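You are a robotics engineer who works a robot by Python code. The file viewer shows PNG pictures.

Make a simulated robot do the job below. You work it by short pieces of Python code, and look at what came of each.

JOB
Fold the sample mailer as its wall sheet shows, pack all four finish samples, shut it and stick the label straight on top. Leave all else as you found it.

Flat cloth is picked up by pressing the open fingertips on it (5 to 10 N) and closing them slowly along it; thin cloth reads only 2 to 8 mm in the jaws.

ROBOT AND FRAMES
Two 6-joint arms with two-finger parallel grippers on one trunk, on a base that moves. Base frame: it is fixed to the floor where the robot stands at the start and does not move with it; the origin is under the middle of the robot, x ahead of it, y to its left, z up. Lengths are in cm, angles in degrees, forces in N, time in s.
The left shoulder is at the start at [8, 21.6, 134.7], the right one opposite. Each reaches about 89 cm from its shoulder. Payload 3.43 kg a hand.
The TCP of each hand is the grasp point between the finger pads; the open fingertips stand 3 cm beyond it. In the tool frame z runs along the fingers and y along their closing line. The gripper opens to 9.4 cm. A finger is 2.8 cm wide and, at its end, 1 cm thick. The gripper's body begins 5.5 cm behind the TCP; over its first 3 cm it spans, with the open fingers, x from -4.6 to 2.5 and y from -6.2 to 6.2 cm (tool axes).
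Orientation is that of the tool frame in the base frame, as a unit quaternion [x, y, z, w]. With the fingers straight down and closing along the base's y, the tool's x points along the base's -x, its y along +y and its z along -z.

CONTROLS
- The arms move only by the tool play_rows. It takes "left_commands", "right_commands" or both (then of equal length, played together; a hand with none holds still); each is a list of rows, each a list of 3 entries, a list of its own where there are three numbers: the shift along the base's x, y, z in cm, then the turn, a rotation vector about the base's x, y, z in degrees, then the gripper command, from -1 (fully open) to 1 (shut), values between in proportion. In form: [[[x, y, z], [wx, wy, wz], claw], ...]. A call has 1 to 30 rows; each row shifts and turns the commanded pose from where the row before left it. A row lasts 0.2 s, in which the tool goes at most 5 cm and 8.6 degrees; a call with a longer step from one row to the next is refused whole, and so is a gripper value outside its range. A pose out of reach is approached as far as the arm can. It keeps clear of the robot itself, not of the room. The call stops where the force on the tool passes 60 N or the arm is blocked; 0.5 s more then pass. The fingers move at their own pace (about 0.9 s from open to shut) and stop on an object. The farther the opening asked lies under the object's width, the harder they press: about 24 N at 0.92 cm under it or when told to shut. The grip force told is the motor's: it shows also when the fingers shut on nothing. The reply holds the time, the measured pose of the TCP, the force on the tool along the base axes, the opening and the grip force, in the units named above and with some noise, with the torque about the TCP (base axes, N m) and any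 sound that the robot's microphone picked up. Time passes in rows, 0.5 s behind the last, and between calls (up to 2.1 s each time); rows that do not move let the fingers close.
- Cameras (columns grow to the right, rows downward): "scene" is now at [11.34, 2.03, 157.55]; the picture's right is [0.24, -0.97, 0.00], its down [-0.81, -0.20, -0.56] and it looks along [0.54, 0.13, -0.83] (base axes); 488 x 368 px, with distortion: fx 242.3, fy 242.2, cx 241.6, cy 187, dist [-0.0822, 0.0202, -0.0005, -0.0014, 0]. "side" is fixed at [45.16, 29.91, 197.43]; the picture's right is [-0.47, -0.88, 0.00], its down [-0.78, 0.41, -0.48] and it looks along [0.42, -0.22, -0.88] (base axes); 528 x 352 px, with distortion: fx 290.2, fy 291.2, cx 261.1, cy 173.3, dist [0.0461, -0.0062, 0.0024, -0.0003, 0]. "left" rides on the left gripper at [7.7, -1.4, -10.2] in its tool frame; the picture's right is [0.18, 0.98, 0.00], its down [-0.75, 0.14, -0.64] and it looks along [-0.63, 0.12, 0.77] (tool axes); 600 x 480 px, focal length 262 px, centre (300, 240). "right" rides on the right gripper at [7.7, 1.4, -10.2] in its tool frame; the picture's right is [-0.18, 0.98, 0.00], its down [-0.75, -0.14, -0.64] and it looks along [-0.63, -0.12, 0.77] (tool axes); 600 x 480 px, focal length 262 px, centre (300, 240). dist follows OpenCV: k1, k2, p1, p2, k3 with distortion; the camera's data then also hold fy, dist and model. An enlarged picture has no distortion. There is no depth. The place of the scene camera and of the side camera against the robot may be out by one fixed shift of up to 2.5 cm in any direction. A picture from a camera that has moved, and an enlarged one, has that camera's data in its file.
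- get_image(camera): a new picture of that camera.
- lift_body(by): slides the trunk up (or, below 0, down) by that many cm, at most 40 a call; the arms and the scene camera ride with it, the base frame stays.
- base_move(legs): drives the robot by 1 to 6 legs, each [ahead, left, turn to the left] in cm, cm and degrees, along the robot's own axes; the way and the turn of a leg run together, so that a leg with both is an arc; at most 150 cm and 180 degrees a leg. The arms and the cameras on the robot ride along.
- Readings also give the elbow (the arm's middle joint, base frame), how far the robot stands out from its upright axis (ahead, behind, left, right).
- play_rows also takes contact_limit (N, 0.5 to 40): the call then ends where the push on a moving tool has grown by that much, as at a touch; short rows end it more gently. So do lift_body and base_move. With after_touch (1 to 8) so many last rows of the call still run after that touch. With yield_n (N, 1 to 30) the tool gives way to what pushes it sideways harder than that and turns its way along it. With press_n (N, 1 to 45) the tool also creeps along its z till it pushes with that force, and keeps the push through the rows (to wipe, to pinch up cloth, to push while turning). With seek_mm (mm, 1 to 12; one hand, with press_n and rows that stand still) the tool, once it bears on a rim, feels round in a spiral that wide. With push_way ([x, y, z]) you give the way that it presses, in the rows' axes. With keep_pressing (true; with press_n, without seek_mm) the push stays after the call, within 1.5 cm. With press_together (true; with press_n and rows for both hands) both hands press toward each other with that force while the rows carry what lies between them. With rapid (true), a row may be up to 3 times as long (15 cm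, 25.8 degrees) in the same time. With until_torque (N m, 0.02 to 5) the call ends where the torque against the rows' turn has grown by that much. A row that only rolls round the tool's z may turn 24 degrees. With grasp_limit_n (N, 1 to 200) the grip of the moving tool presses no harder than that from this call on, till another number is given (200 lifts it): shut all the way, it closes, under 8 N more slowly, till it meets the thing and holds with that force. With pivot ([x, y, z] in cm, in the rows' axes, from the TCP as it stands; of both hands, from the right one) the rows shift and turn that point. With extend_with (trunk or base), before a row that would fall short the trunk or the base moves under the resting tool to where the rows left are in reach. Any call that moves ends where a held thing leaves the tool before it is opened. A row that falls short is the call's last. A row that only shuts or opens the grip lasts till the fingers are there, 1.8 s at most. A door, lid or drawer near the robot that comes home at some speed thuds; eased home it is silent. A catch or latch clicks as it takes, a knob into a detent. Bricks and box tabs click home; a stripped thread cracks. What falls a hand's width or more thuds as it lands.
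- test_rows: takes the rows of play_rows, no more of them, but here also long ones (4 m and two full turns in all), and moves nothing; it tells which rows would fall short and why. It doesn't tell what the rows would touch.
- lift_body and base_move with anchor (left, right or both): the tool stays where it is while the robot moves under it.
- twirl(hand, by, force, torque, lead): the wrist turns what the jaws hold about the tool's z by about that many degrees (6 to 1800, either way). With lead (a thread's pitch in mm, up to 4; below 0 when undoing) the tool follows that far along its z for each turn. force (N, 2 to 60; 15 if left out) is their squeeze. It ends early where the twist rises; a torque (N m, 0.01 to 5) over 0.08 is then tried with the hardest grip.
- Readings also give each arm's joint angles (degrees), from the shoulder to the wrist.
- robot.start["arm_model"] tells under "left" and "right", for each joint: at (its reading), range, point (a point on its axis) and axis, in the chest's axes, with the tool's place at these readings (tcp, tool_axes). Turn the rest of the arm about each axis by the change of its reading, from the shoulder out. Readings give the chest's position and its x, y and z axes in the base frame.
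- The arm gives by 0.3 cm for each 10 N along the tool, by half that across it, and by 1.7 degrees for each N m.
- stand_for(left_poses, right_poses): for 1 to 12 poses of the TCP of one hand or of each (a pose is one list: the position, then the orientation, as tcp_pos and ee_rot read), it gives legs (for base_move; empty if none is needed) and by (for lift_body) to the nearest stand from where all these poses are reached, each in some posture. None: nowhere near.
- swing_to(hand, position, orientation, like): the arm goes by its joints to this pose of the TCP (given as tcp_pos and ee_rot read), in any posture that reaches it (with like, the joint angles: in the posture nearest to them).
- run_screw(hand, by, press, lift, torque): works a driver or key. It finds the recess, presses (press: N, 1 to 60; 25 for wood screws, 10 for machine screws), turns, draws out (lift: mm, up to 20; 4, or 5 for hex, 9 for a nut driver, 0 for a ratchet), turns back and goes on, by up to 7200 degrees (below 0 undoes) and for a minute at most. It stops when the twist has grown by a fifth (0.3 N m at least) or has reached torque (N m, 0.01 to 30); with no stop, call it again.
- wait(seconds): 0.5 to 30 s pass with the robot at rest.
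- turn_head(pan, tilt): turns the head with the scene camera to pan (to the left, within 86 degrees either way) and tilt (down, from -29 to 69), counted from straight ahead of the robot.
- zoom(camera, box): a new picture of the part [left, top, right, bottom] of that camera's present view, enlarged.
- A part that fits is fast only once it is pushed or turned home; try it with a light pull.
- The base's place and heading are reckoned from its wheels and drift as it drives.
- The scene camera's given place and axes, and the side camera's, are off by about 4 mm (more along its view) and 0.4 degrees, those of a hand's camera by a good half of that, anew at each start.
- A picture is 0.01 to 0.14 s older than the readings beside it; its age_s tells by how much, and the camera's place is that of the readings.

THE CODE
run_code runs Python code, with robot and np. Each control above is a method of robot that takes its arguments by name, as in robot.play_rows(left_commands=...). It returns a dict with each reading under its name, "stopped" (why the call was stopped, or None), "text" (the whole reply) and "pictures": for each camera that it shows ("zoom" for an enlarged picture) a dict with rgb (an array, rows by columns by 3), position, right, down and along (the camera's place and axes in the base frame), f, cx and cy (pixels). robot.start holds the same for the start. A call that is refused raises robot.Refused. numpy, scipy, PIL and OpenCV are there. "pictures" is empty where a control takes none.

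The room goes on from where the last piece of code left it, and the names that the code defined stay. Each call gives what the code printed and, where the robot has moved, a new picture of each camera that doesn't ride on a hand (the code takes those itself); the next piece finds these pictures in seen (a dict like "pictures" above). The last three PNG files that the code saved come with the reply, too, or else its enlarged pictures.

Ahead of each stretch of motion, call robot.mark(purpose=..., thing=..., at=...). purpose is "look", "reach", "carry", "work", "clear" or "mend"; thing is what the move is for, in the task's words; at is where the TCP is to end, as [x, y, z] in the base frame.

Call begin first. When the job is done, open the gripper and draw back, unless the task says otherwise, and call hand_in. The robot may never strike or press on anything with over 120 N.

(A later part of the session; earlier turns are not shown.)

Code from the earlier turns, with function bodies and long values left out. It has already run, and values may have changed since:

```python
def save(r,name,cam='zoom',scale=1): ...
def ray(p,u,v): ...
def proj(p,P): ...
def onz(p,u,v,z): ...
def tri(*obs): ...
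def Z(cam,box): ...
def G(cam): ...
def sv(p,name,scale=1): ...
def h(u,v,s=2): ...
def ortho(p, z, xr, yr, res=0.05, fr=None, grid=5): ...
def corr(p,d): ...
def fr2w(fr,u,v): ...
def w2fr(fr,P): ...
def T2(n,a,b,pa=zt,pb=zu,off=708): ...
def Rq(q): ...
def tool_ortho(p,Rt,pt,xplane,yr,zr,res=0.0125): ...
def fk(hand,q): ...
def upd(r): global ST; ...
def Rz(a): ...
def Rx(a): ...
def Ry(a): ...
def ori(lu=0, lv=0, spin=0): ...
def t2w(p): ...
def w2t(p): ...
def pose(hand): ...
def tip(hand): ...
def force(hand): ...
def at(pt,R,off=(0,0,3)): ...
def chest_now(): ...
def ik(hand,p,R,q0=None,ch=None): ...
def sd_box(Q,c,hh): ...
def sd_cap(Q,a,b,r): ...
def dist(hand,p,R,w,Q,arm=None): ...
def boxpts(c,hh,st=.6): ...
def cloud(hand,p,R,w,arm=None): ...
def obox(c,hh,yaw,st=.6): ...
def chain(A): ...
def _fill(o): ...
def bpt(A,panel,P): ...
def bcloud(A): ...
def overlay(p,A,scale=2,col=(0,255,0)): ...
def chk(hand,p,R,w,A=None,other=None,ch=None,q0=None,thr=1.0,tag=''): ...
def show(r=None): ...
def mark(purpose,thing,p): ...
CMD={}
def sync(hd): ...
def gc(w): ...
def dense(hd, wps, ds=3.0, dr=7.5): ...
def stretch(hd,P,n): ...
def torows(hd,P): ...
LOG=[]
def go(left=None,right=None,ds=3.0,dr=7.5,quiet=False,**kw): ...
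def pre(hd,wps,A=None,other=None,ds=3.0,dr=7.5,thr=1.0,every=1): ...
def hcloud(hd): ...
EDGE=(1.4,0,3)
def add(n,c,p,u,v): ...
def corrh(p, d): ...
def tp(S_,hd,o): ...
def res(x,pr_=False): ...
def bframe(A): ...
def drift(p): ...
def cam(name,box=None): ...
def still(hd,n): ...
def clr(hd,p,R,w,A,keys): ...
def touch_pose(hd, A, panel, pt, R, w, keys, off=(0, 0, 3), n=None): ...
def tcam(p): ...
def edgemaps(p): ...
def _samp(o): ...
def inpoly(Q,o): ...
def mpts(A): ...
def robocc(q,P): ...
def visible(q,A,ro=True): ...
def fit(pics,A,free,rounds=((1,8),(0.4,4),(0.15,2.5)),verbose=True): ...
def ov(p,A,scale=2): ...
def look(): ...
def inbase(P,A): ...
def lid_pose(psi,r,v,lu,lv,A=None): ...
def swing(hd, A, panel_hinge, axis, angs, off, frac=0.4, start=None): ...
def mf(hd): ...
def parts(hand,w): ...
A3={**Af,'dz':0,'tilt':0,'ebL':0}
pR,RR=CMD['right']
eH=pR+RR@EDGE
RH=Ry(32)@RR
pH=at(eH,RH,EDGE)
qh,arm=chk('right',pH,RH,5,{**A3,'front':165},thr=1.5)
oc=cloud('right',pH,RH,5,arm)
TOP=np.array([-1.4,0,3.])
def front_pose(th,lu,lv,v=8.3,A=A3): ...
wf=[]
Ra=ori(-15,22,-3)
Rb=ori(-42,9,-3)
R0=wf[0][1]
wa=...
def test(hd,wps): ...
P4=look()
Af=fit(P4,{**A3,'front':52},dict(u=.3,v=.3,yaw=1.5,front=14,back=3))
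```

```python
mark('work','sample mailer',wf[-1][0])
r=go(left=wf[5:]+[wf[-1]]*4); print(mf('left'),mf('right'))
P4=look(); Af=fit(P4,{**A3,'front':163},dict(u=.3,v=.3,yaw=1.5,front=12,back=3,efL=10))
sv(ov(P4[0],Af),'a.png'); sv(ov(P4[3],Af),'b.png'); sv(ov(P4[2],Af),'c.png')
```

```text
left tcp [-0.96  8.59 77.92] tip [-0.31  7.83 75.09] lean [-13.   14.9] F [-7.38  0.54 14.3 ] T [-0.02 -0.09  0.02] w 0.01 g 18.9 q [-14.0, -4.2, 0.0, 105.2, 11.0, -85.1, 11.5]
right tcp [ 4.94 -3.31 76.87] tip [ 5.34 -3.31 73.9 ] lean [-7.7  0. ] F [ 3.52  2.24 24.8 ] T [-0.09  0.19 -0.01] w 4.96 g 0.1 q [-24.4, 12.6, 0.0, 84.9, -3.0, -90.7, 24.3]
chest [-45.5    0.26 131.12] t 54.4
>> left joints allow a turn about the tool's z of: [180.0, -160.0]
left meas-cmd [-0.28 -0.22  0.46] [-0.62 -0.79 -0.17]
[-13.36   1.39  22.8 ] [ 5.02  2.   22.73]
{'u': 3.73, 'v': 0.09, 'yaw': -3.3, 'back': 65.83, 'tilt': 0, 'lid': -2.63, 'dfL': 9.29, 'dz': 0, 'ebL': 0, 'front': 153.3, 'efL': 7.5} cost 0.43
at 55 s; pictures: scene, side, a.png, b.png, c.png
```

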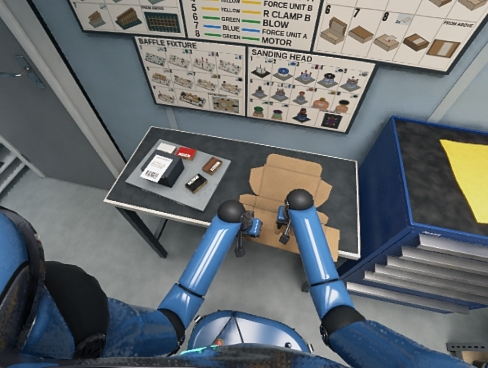

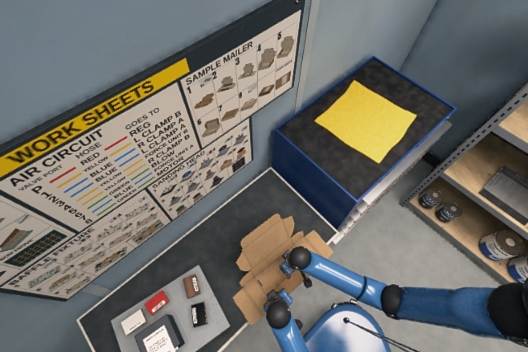

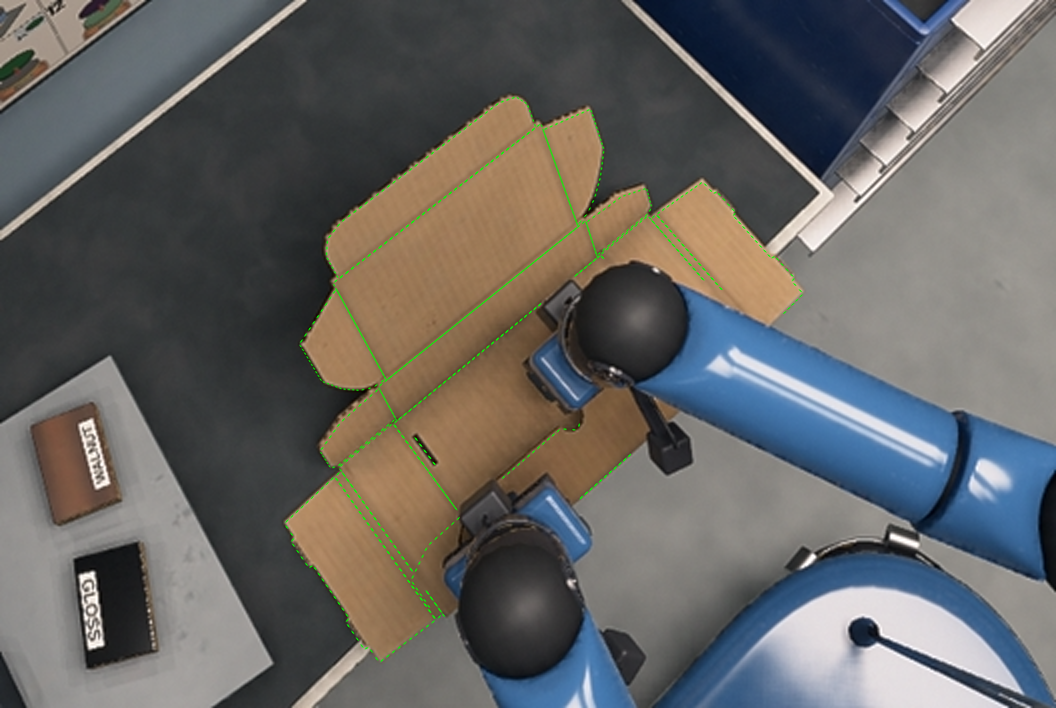

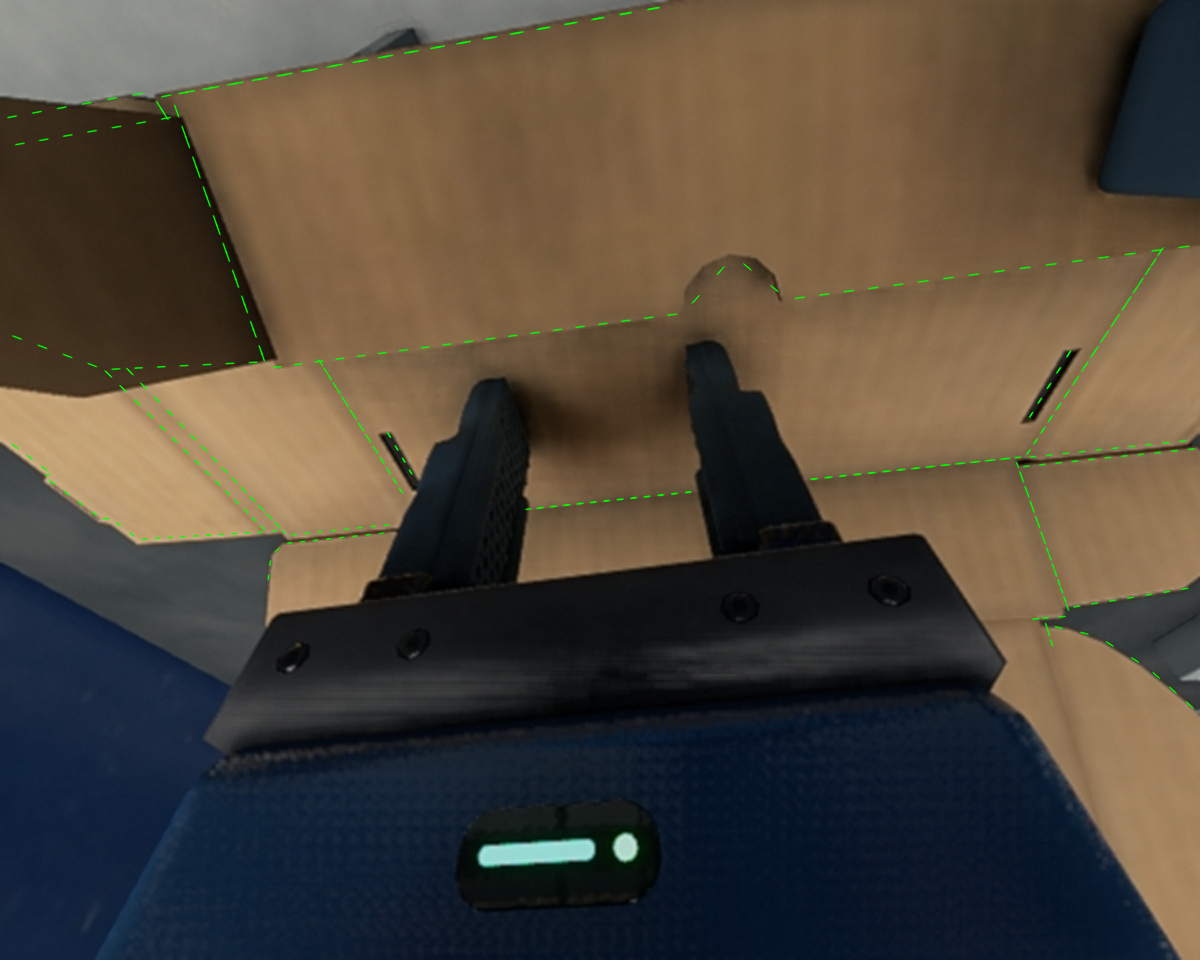

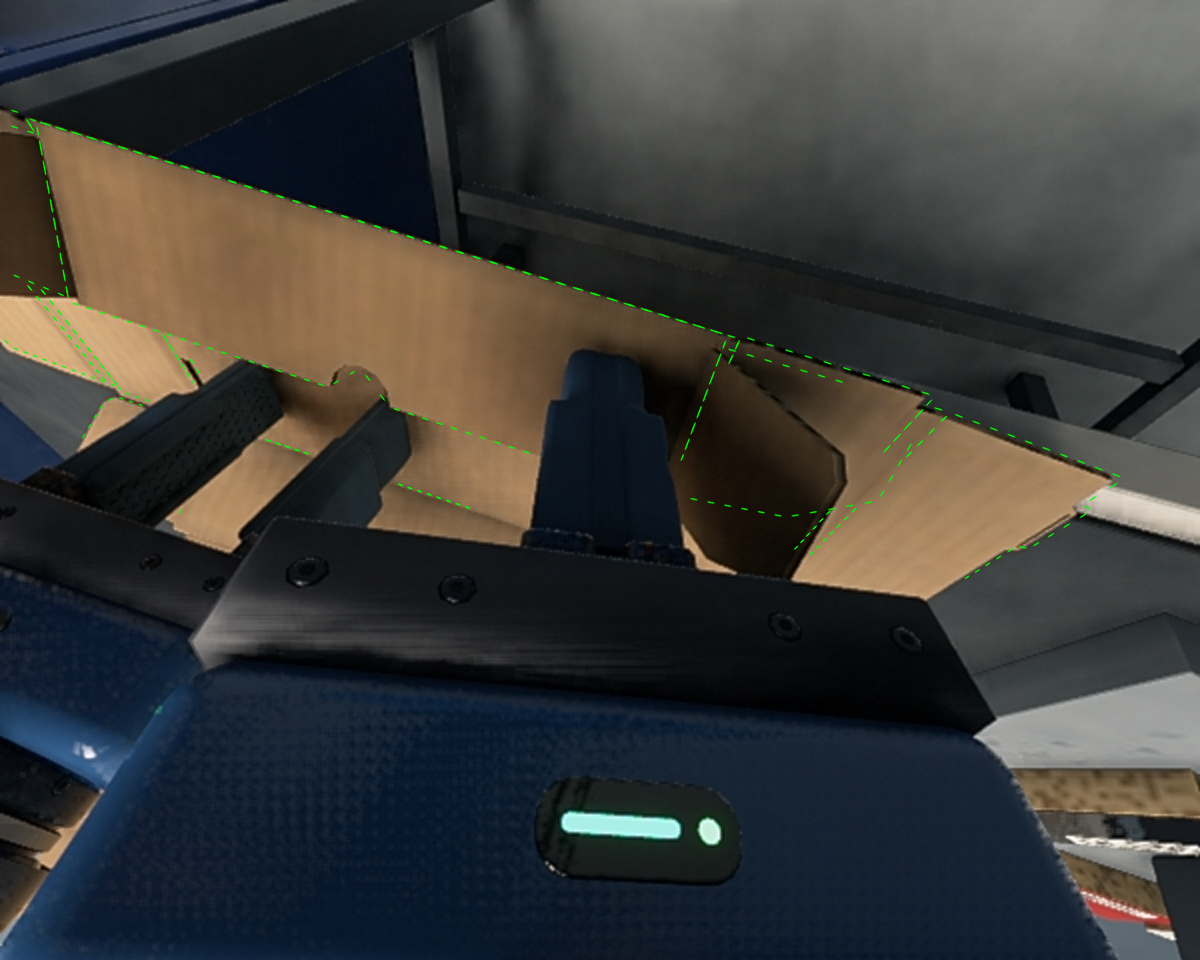

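```python
for e0 in (-60,):
    Af=fit(P4,{**Af,'efL':e0,'efR':-25},dict(front=6,efL=30,efR=30))
sv(ov(cam('left',[320,130,520,310]),Af),'a.png'); sv(ov(cam('right',[0,20,240,230]),Af),'b.png'); sv(ov(P4[1],Af),'c.png'); print(LOG[-1])
```

```text
{'u': 3.73, 'v': 0.09, 'yaw': -3.3, 'back': 65.83, 'tilt': 0, 'lid': -2.63, 'dfL': 9.29, 'dz': 0, 'ebL': 0, 'front': 155.86, 'efL': -69.39, 'efR': -59.73} cost 0.42
clock: 54.4
left_tcp_pos: [52.28, 20.46, 77.92]
left_ee_rot: [-0.089, 0.982, -0.11, 0.128]
left_force: [-7.3, -1.2, 14.3]
left_mean force: [-13.32, -1.77, 22.8]
left_wrist_torque: [0.0, -0.09, 0.02]
left_width: 0.01
left_grip_force: 18.9
left_joint angles: [-14.0, -4.2, 0.0, 105.2, 11.0, -85.1, 11.5]
left_elbow: [14.94, 24.91, 94.78]
right_tcp_pos: [60.8, 10.27, 76.87]
right_ee_rot: [-0.116, 0.991, 0.008, 0.067]
right_force: [2.9, 3.0, 24.8]
right_mean force: [4.41, 3.12, 22.73]
right_wrist_torque: [-0.13, 0.16, -0.01]
right_width: 4.96
right_grip_force: 0.1
right_joint angles: [-24.4, 12.6, 0.0, 84.9, -3.0, -90.7, 24.3]
right_elbow: [33.31, -10.07, 97.03]
left joints allow a turn about the tool's z of: [180.0, -160.0]
trunk travel left (down, up): [-64.4, 19.6]
robot x, y, heading: [11.79, 2.18, 13.7]
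stands out: [53.8, 40.3, 34.9, 33.8]
chest position: [10.93, 1.95, 131.12]
chest axes: [[0.9724, 0.2334, 0.0039], [-0.2334, 0.9724, -0.0003], [-0.0038, -0.0006, 1.0]]
head pan, tilt: [13.7, 56.2]
at 55 s; pictures: a.png, b.png, c.png
```

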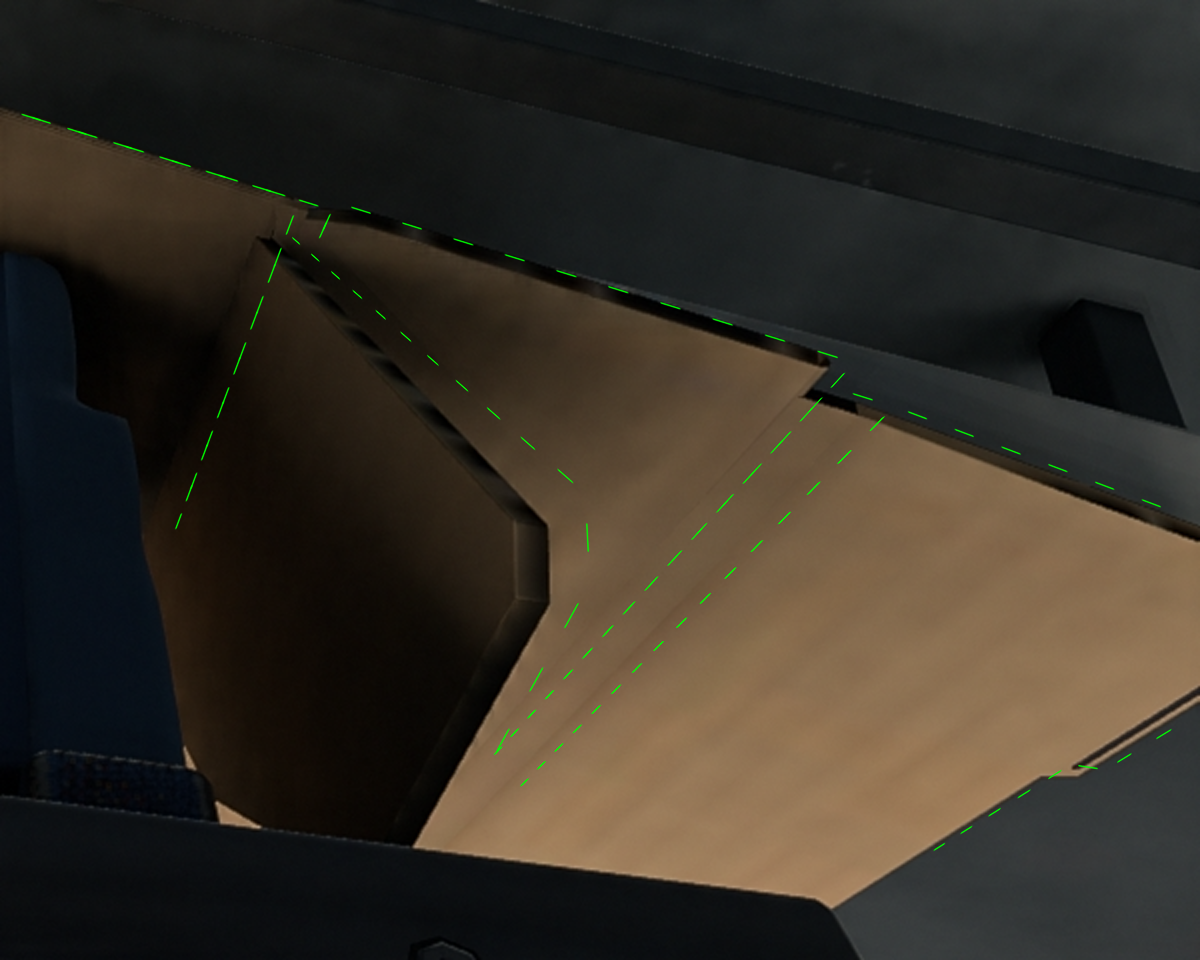

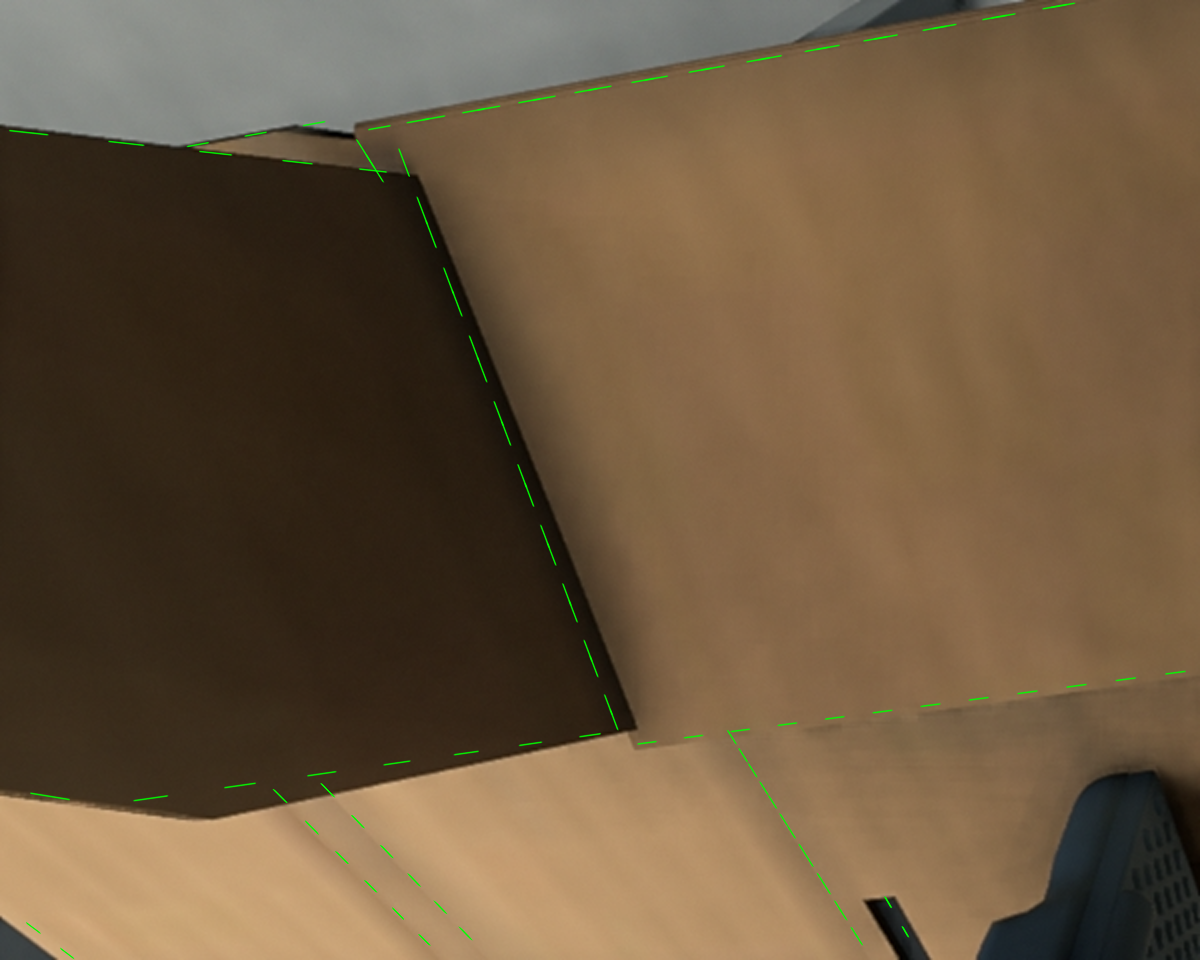

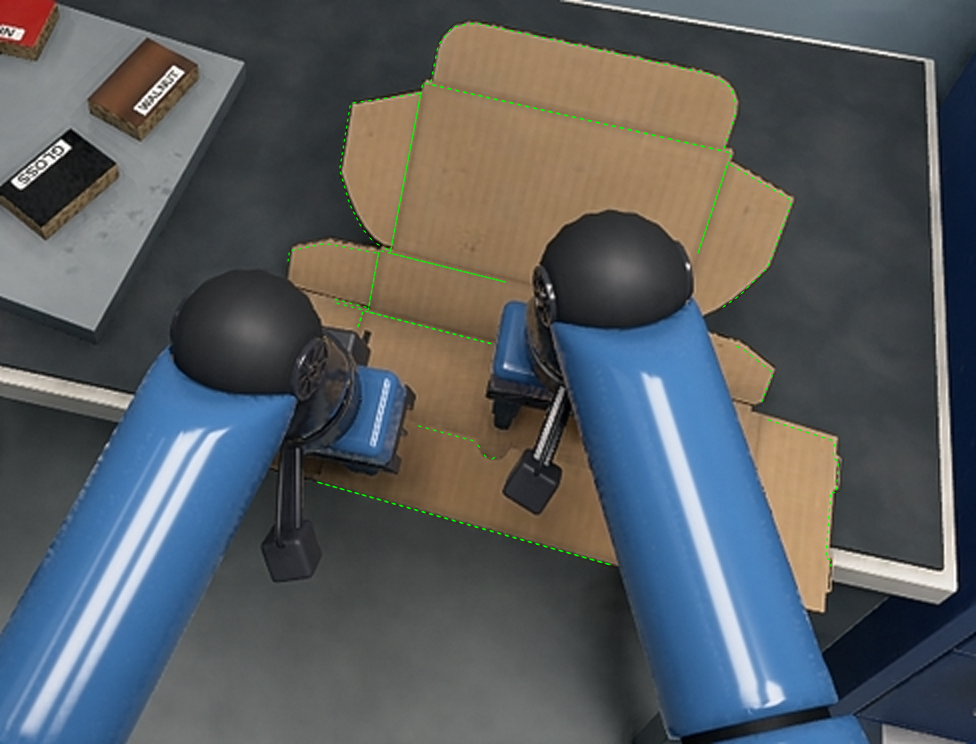

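```python
wb=[(p,R,0,2.0) for p,R,_,_ in wf[::-1][1:10]]
mark('clear','sample mailer',wb[-1][0])
r=go(left=wb+[wb[-1]]*2); print(mf('left'),mf('right'))
P4=look(); Af=fit(P4,{**A3,'front':70,'efL':-25,'efR':-25},dict(u=.3,v=.3,yaw=1.5,front=20,back=3,efL=30,efR=30))
sv(ov(P4[0],Af),'a.png'); sv(ov(P4[3],Af),'b.png'); sv(ov(P4[2],Af),'c.png')
```

```text
left tcp [-8.93  8.67 77.12] tip [-6.77  8.28 75.08] lean [-46.7  10.9] F [ 0.42 -0.41  0.4 ] T [ 0.01  0.02 -0.03] w 0.01 g 19.4 q [-37.3, -28.8, 0.0, 113.6, -28.2, -44.7, 47.1]
right tcp [ 4.96 -3.31 76.86] tip [ 5.34 -3.31 73.88] lean [-7.3 -0. ] F [ 0.77  0.64 24.6 ] T [-0.07  0.25 -0.01] w 4.96 g 0.1 q [-24.4, 12.7, 0.0, 85.0, -2.9, -91.1, 24.3]
chest [-45.41   0.14 131.25] t 57.1
>> left joints allow a turn about the tool's z of: [220.0, -120.0]
left meas-cmd [-0.06 -0.12 -0.13] [-0.15 -0.46 -0.32]
[-0.02 -0.05  0.07] [ 0.34  0.81 26.11]
{'u': 3.82, 'v': -0.24, 'yaw': -3.07, 'back': 66.45, 'tilt': 0, 'lid': -2.63, 'dfL': 9.29, 'dz': 0, 'ebL': 0, 'front': 79.66, 'efL': -29.72, 'efR': -29.06} cost 0.47
at 57 s; pictures: scene, side, a.png, b.png, c.png
```

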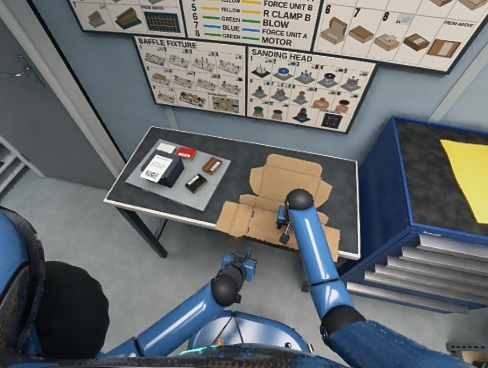

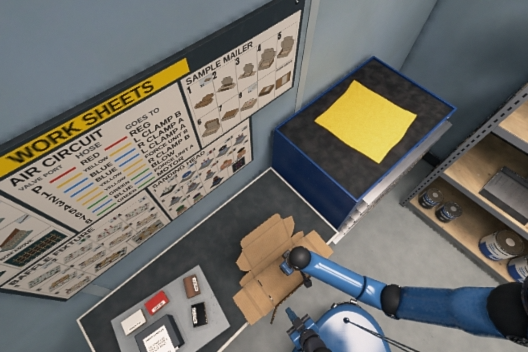

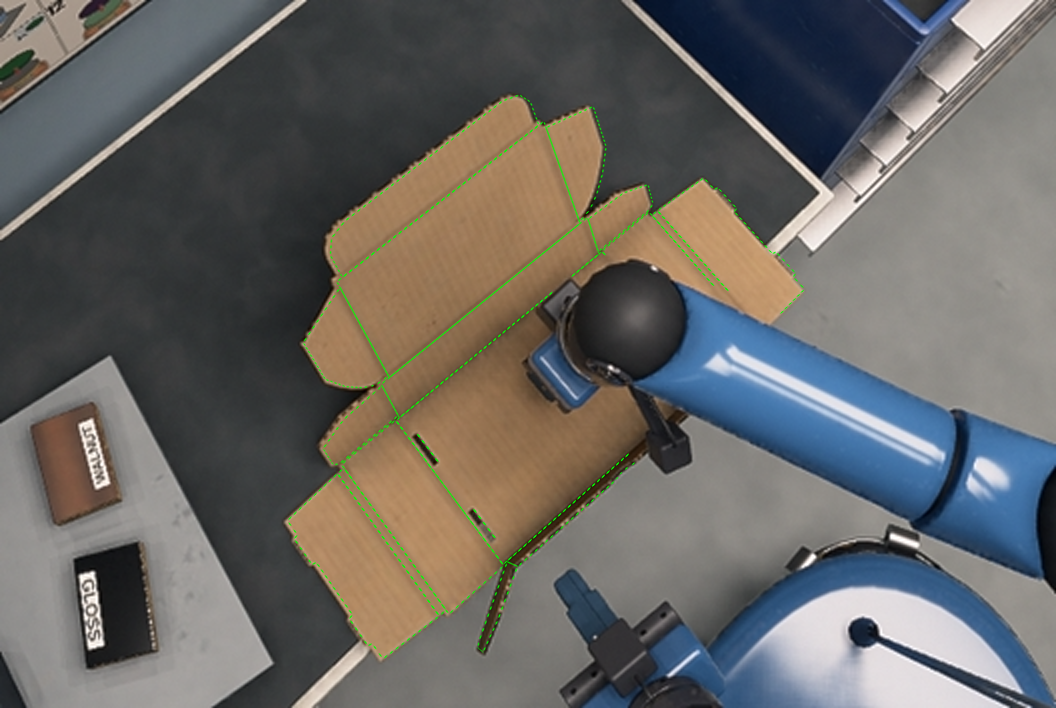

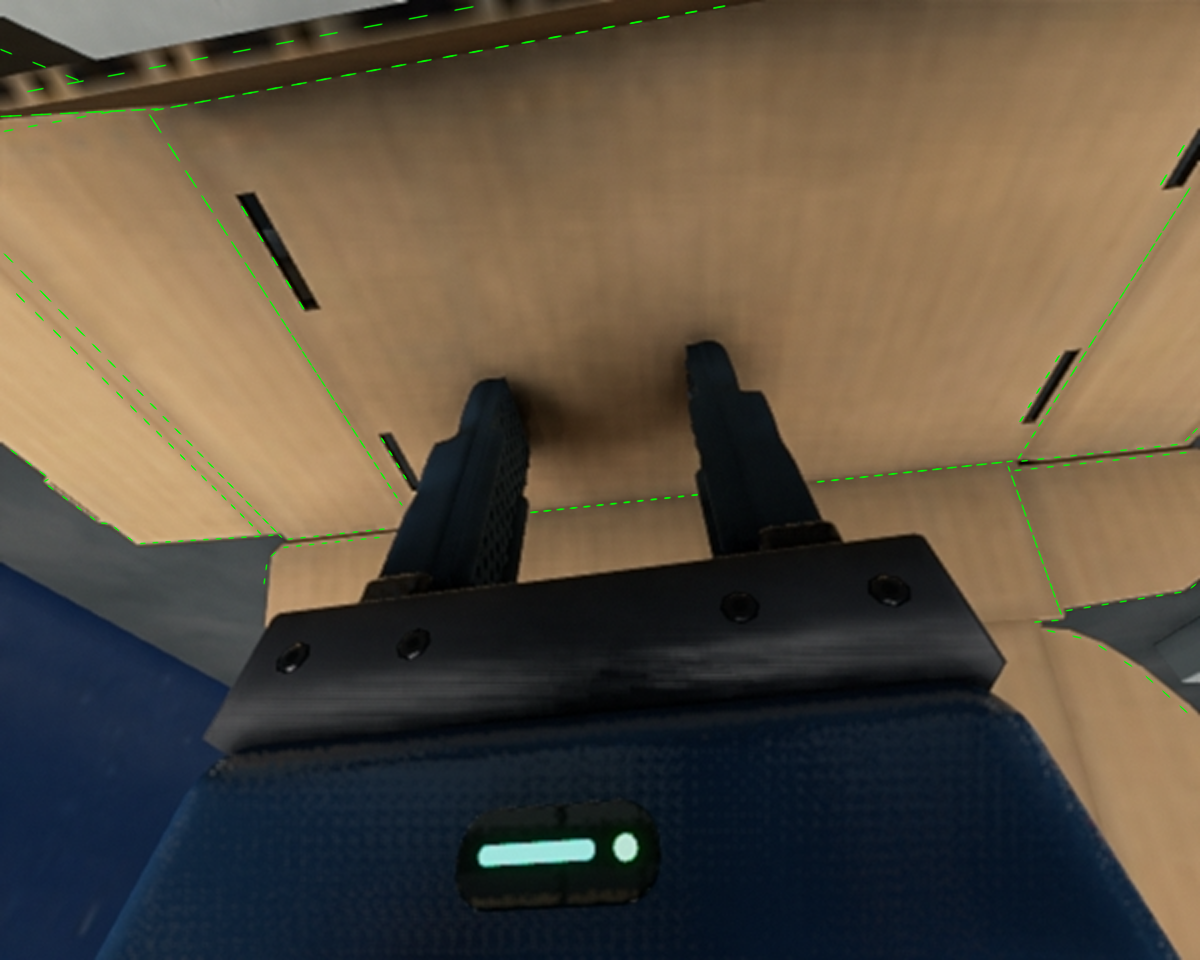

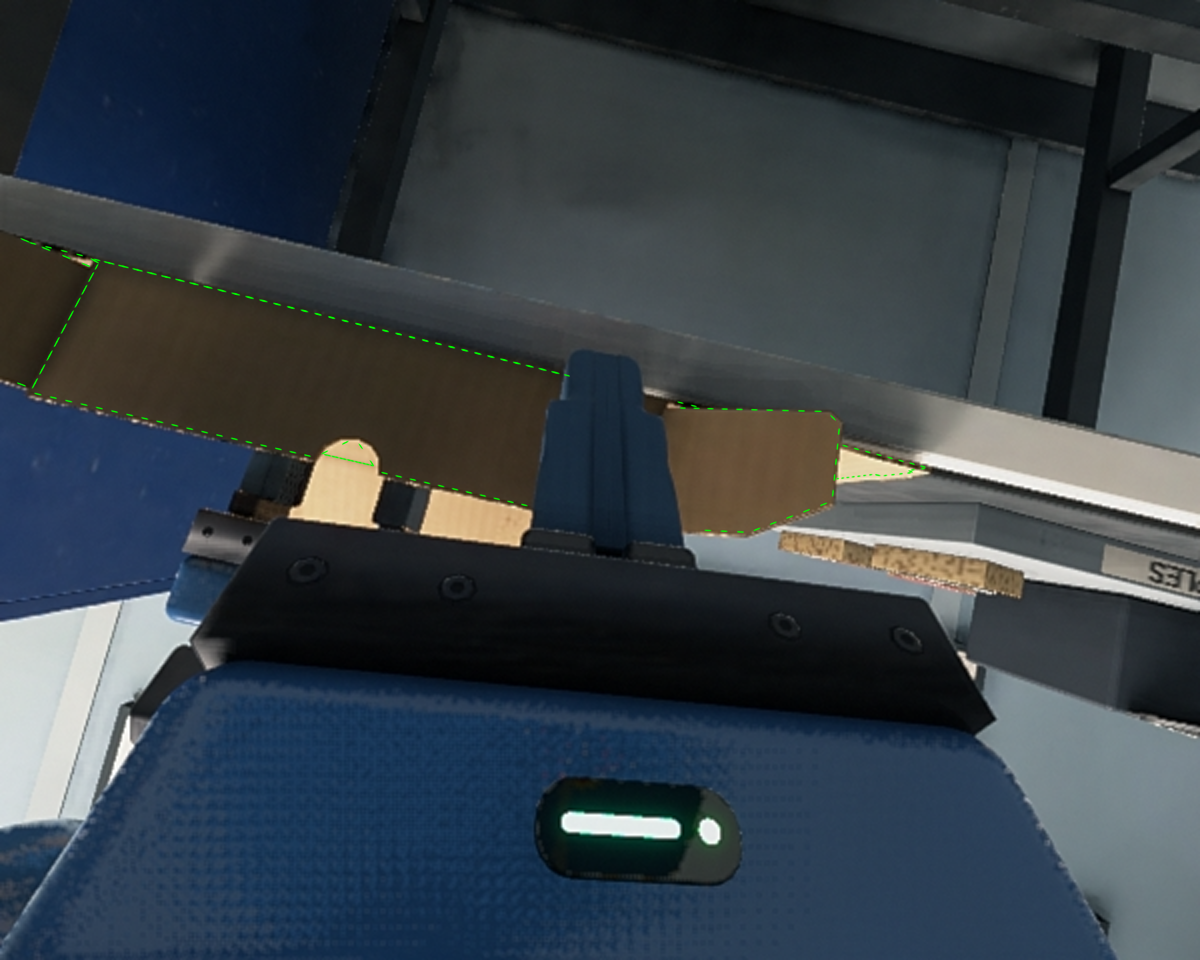

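```python
A4={**Af,'u':3.72,'v':-.25,'yaw':-3.0,'front':80,'back':66}
oc=hcloud('right')
def ear_path(hd,A,ear,steps,r=2.3,l=4.8,C=None):
    sg=1 if ear[-1]=='L' else -1; fr=ear[1]=='f'; wall='front' if fr else 'back'; out=[]
    C=np.array([-1.3 if fr else 1.3,-.7*sg,2.9]) if C is None else C
    for e,th,lu,lv,sp in steps:
        Ab={**A,ear:e,wall:th}; R=ori(lu,lv,sp+A['yaw'])
        P=bpt(Ab,ear,[(-6.7-r) if fr else (6.75+r),sg*(10.65+l),-.12]); out.append(((at(P,R,C),R,0,1.6),Ab))
    return out
steps=[(-48,80,-26,4,40),(-30,80,-26,4,35),(-10,82,-25,7,24),(10,83,-24,10,12),(30,82,-22,13,0),(50,82,-19,15,-12),(70,81,-16,16,-24),(90,80,-13,16,-36),(110,78,-10,15,-48),(130,76,-7,13,-60),(148,74,-5,11,-70),(164,72,-4,9,-78)]
E=ear_path('left',A4,'efL',steps)
for (w_,Ab),s in zip(E,steps): chk('left',w_[0],w_[1],0,Ab if s[0]>-40 else A4,oc,tag='%d %s'%(s[0],w_[0]+3*w_[1][:,2]),thr=.6)
Rm=ori(-38,7,18)
wa=[(at([-10.5,10,75.8],Rm),Rm,0),E[0][0]]
pre('left',wa,A4,oc,thr=1.2)
```

```text
-48 [-7.41 13.67 74.69] left q [-18 -24 119  -4 -69  56] err0.0 mg28 
-30 [-6.25 14.7  74.87] left q [-15 -23 118  -3 -70  47] err0.0 mg29 efL:tipa0.1,tipb0.0
-10 [-4.64 15.48 75.18] left q [ -9 -20 117   3 -72  29] err0.0 mg30 efL:tipa0.2,tipb0.0
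10 [-2.9  15.71 75.4 ] left q [ -5 -17 115   8 -74  13] err0.0 mg32 efL:tipa0.3,tipb0.0
30 [-1.3  15.37 75.63] left q [ -2 -13 113  12 -77  -1] err0.0 mg34 efL:tipa0.4,tipb0.0
50 [ 0.08 14.51 75.85] left q [ -2  -9 110  14 -81 -12] err0.0 mg34 efL:tipa0.5,tipb-0.0,finb0.5
70 [ 1.01 13.26 76.08] left q [ -4  -6 107  15 -85 -23] err0.0 mg30 efL:tipa0.6,tipb-0.0,finb0.4
90 [ 1.44 11.78 76.27] left q [ -6  -3 105  14 -88 -32] err0.0 mg27 efL:tipb-0.0,finb0.3
110 [ 1.28 10.28 76.44] left q [ -9  -1 104  13 -91 -41] err0.0 mg24 efL:tipb-0.0,finb0.3
130 [ 0.61  8.92 76.47] left q [-12   1 103  11 -94 -49] err0.0 mg21 efL:tipb-0.1,finb0.2
148 [-0.36  7.97 76.35] left q [-15   1 103   9 -96 -57] err0.0 mg19 efL:tipb-0.1,finb0.2
164 [-1.44  7.43 76.11] left q [-17   1 103   7 -98 -62] err0.0 mg17 front:tipb0.6 | efL:tipb-0.1,finb0.1
0 left q [-37 -30 116 -26 -48  50] err0.0 mg31 
1 left q [-37 -30 117 -24 -50  54] err0.0 mg30 
2 left q [-37 -31 119 -22 -52  57] err0.0 mg28 
3 left q [-36 -32 121 -19 -54  60] err0.0 mg26 
4 left q [-31 -31 121 -15 -57  58] err0.0 mg26 
5 left q [-26 -29 120 -11 -61  57] err0.0 mg27 
6 left q [-22 -26 120  -7 -65  56] err0.0 mg27 
7 left q [-18 -24 119  -4 -69  56] err0.0 mg28
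at 57 s; pictures: none, as the robot has not moved
```

```python
mark('reach','sample mailer',wa[-1][0]); 
go(left=wa,quiet=True)
mark('work','sample mailer',E[-1][0][0])
r=go(left=[e[0] for e in E[1:]]+[E[-1][0]]*2,dr=8.4); print(mf('left'),mf('right'))
P4=look(); Af=fit(P4,{**A4,'front':72,'efL':160},dict(front=12,efL=20))
sv(ov(P4[0],Af),'a.png'); sv(ov(P4[3],Af),'b.png'); sv(ov(P4[2],Af),'c.png')
```

```text
left tcp [-1.59  7.82 79.01] tip [-1.38  7.33 76.06] lean [-4.1  9.4] F [ 0.04  0.61 -0.5 ] T [ 0.03 -0.04 -0.05] w 0.01 g 18.5 q [-17.2, 0.5, 0.0, 103.5, 7.7, -97.3, -62.6]
right tcp [ 4.96 -3.31 76.86] tip [ 5.34 -3.31 73.88] lean [-7.3 -0. ] F [ 0.01  1.33 26.5 ] T [-0.13  0.26 -0.03] w 4.96 g 0.1 q [-24.4, 12.7, 0.0, 85.0, -2.9, -91.1, 24.3]
chest [-45.41   0.15 131.25] t 63.8
>> left joints allow a turn about the tool's z of: [110.0, -170.0]
left meas-cmd [ 0.06 -0.08 -0.06] [-0.33 -0.12 -0.26]
[ 0.24  0.46 -0.11] [-0.06  0.5  26.04]
{'u': 3.72, 'v': -0.25, 'yaw': -3.0, 'back': 66, 'tilt': 0, 'lid': -2.63, 'dfL': 9.29, 'dz': 0, 'ebL': 0, 'front': 69.01, 'efL': 168.8, 'efR': -29.06} cost 0.45
at 64 s; pictures: scene, side, a.png, b.png, c.png
```

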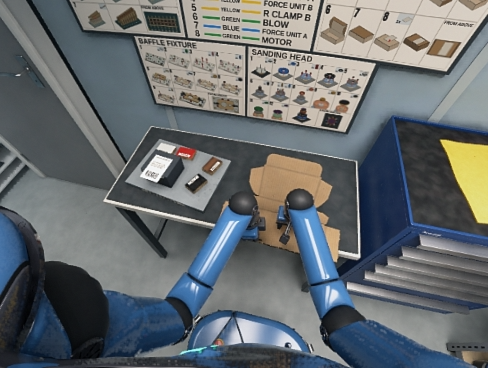

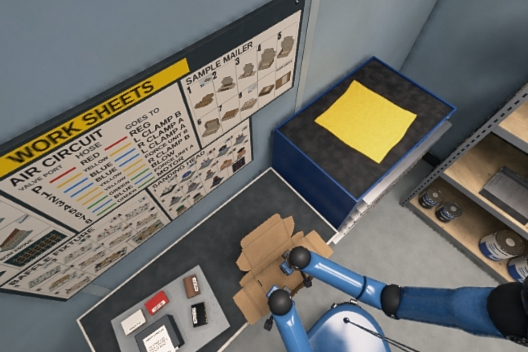

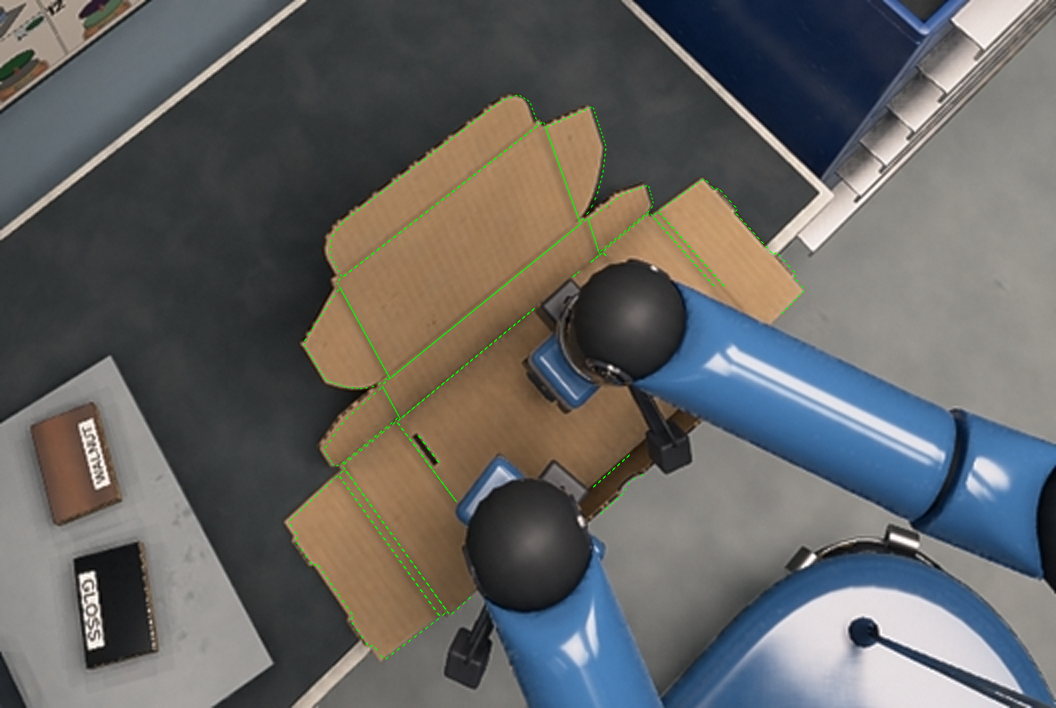

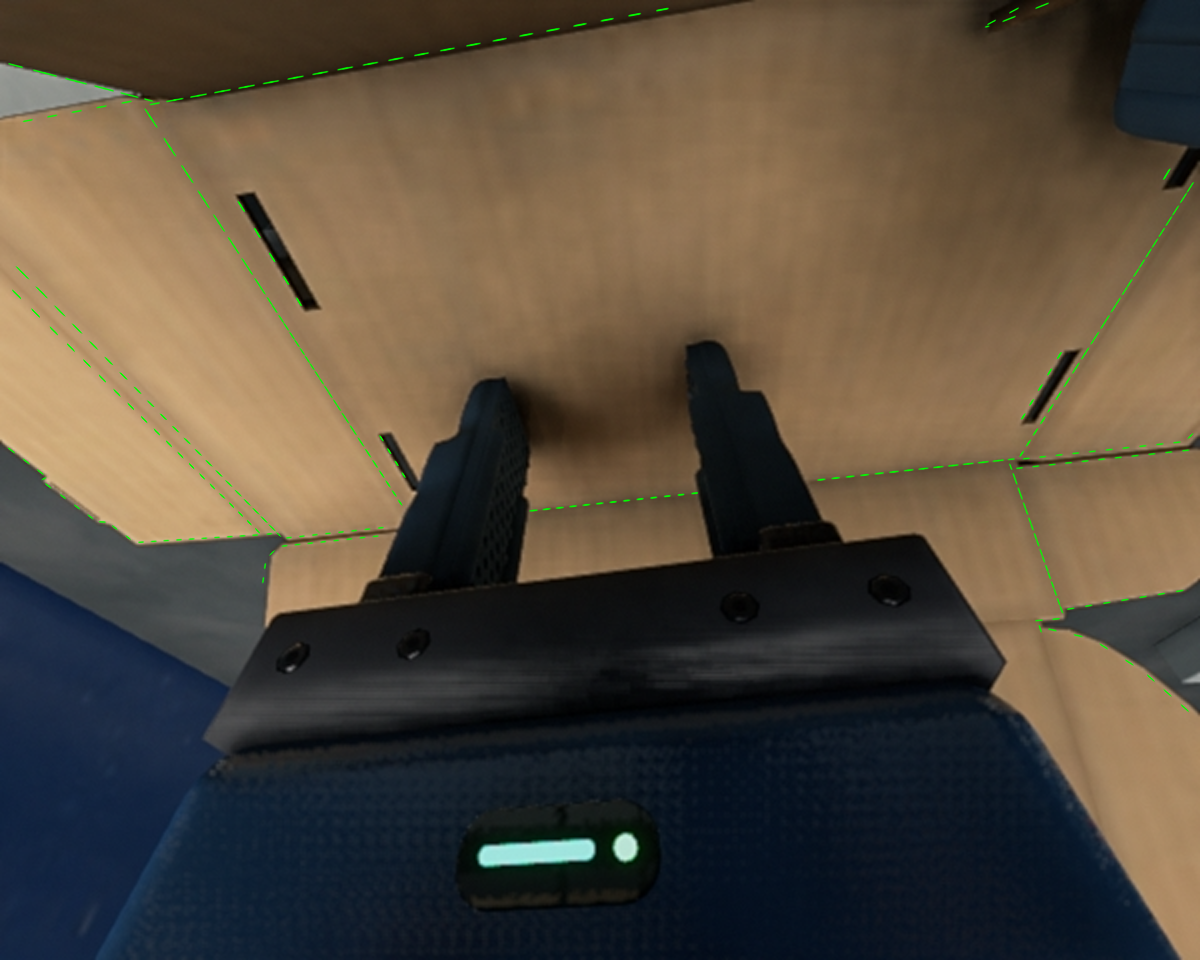

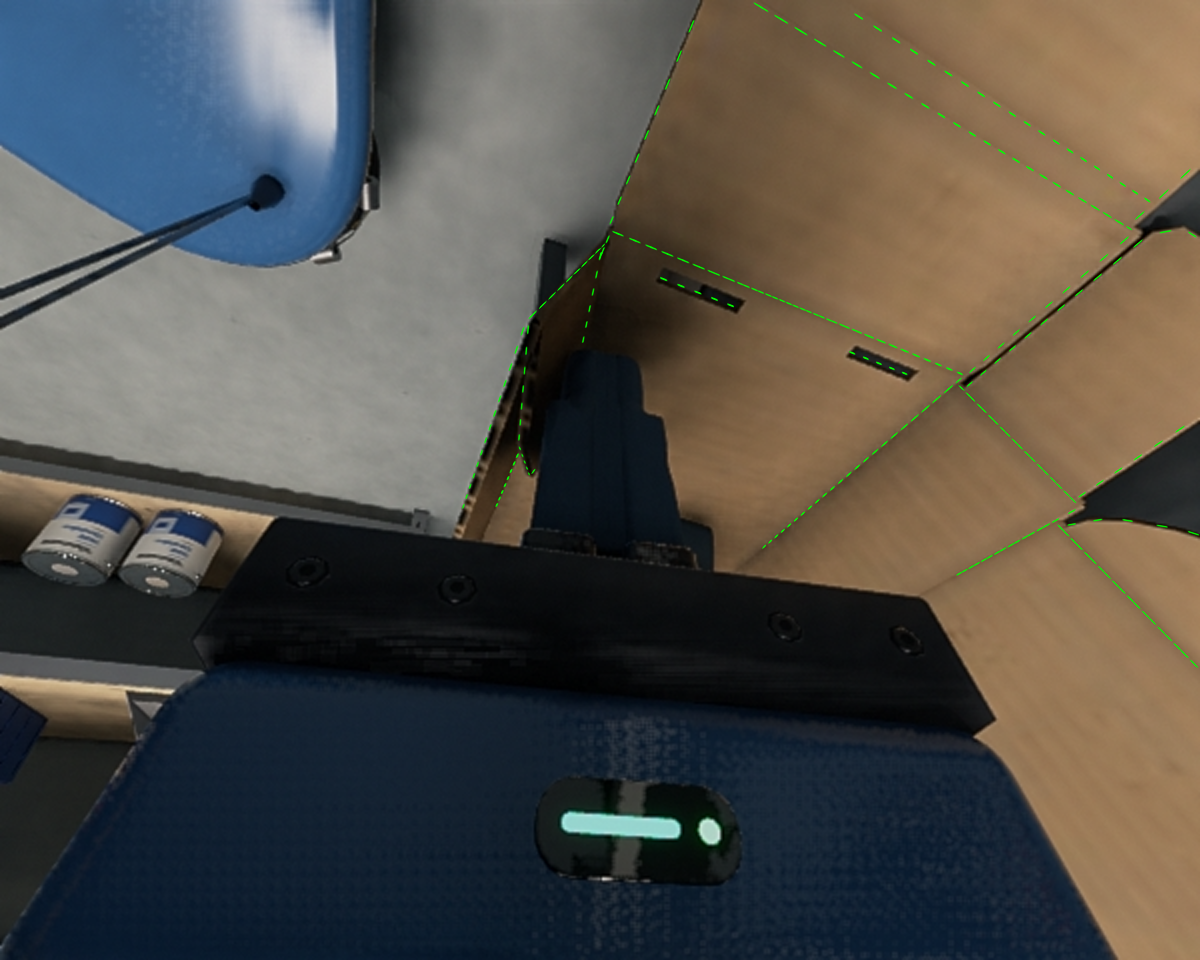

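```python
Ra=ori(-6,12,-60); Rb=ori(-2,22,-35)
wa=[(at([0.6,8.6,77.6],ori(-6,11,-70)),ori(-6,11,-70),0,1.5),(at([2.5,11,81],Ra),Ra,0),(at([7.5,16.5,81],Rb),Rb,0)]
pre('left',wa,{**A4,'efL':169,'front':72},oc,thr=1.0)
mark('clear','sample mailer',wa[-1][0])
r=go(left=wa)
P4=look(); Af=fit(P4,{**A4,'front':79,'efL':70},dict(front=10,efL=30,back=3))
sv(ov(P4[0],Af),'a.png'); sv(ov(P4[3],Af),'b.png'); sv(ov(P4[2],Af),'c.png')
```

```text
0 left q [-15   1 104   8 -98 -58] err0.0 mg17 
1 left q [-14   2 104   9 -98 -54] err0.0 mg17 
2 left q [ -11    4  105   10 -101  -51] err0.0 mg14 
3 left q [  -9    5  106   11 -104  -48] err0.0 mg11 
4 left q [  -5    7  103   14 -104  -44] err0.0 mg11 
5 left q [  -2   10  100   17 -105  -41] err0.0 mg10 
6 left q [   2   12   96   20 -105  -37] err0.0 mg10 
7 left q [   5   15   92   23 -105  -33] err0.0 mg10 
left tcp [ 7.37 17.44 83.77] tip [ 7.47 16.3  81.  ] lean [-2.  22.4] F [0.12 0.49 0.8 ] T [-0.    0.03 -0.04] w 0.01 g 18.6 q [4.7, 14.4, 0.0, 92.4, 23.4, -105.4, -33.5]
right tcp [ 4.96 -3.32 76.86] tip [ 5.34 -3.32 73.88] lean [-7.3 -0. ] F [ 0.19  0.78 26.5 ] T [-0.1   0.26 -0.01] w 4.97 g 0.1 q [-24.4, 12.7, 0.0, 85.0, -2.9, -91.1, 24.3]
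chest [-45.42   0.14 131.25] t 66.0
>> left joints allow a turn about the tool's z of: [130.0, -200.0]
left meas-cmd [-0.03 -0.18 -0.01] [-0.41 -0.13 -0.48]
{'u': 3.72, 'v': -0.25, 'yaw': -3.0, 'back': 65.91, 'tilt': 0, 'lid': -2.63, 'dfL': 9.29, 'dz': 0, 'ebL': 0, 'front': 69.98, 'efL': 81.96, 'efR': -29.06} cost 0.47
at 66 s; pictures: scene, side, a.png, b.png, c.png
```

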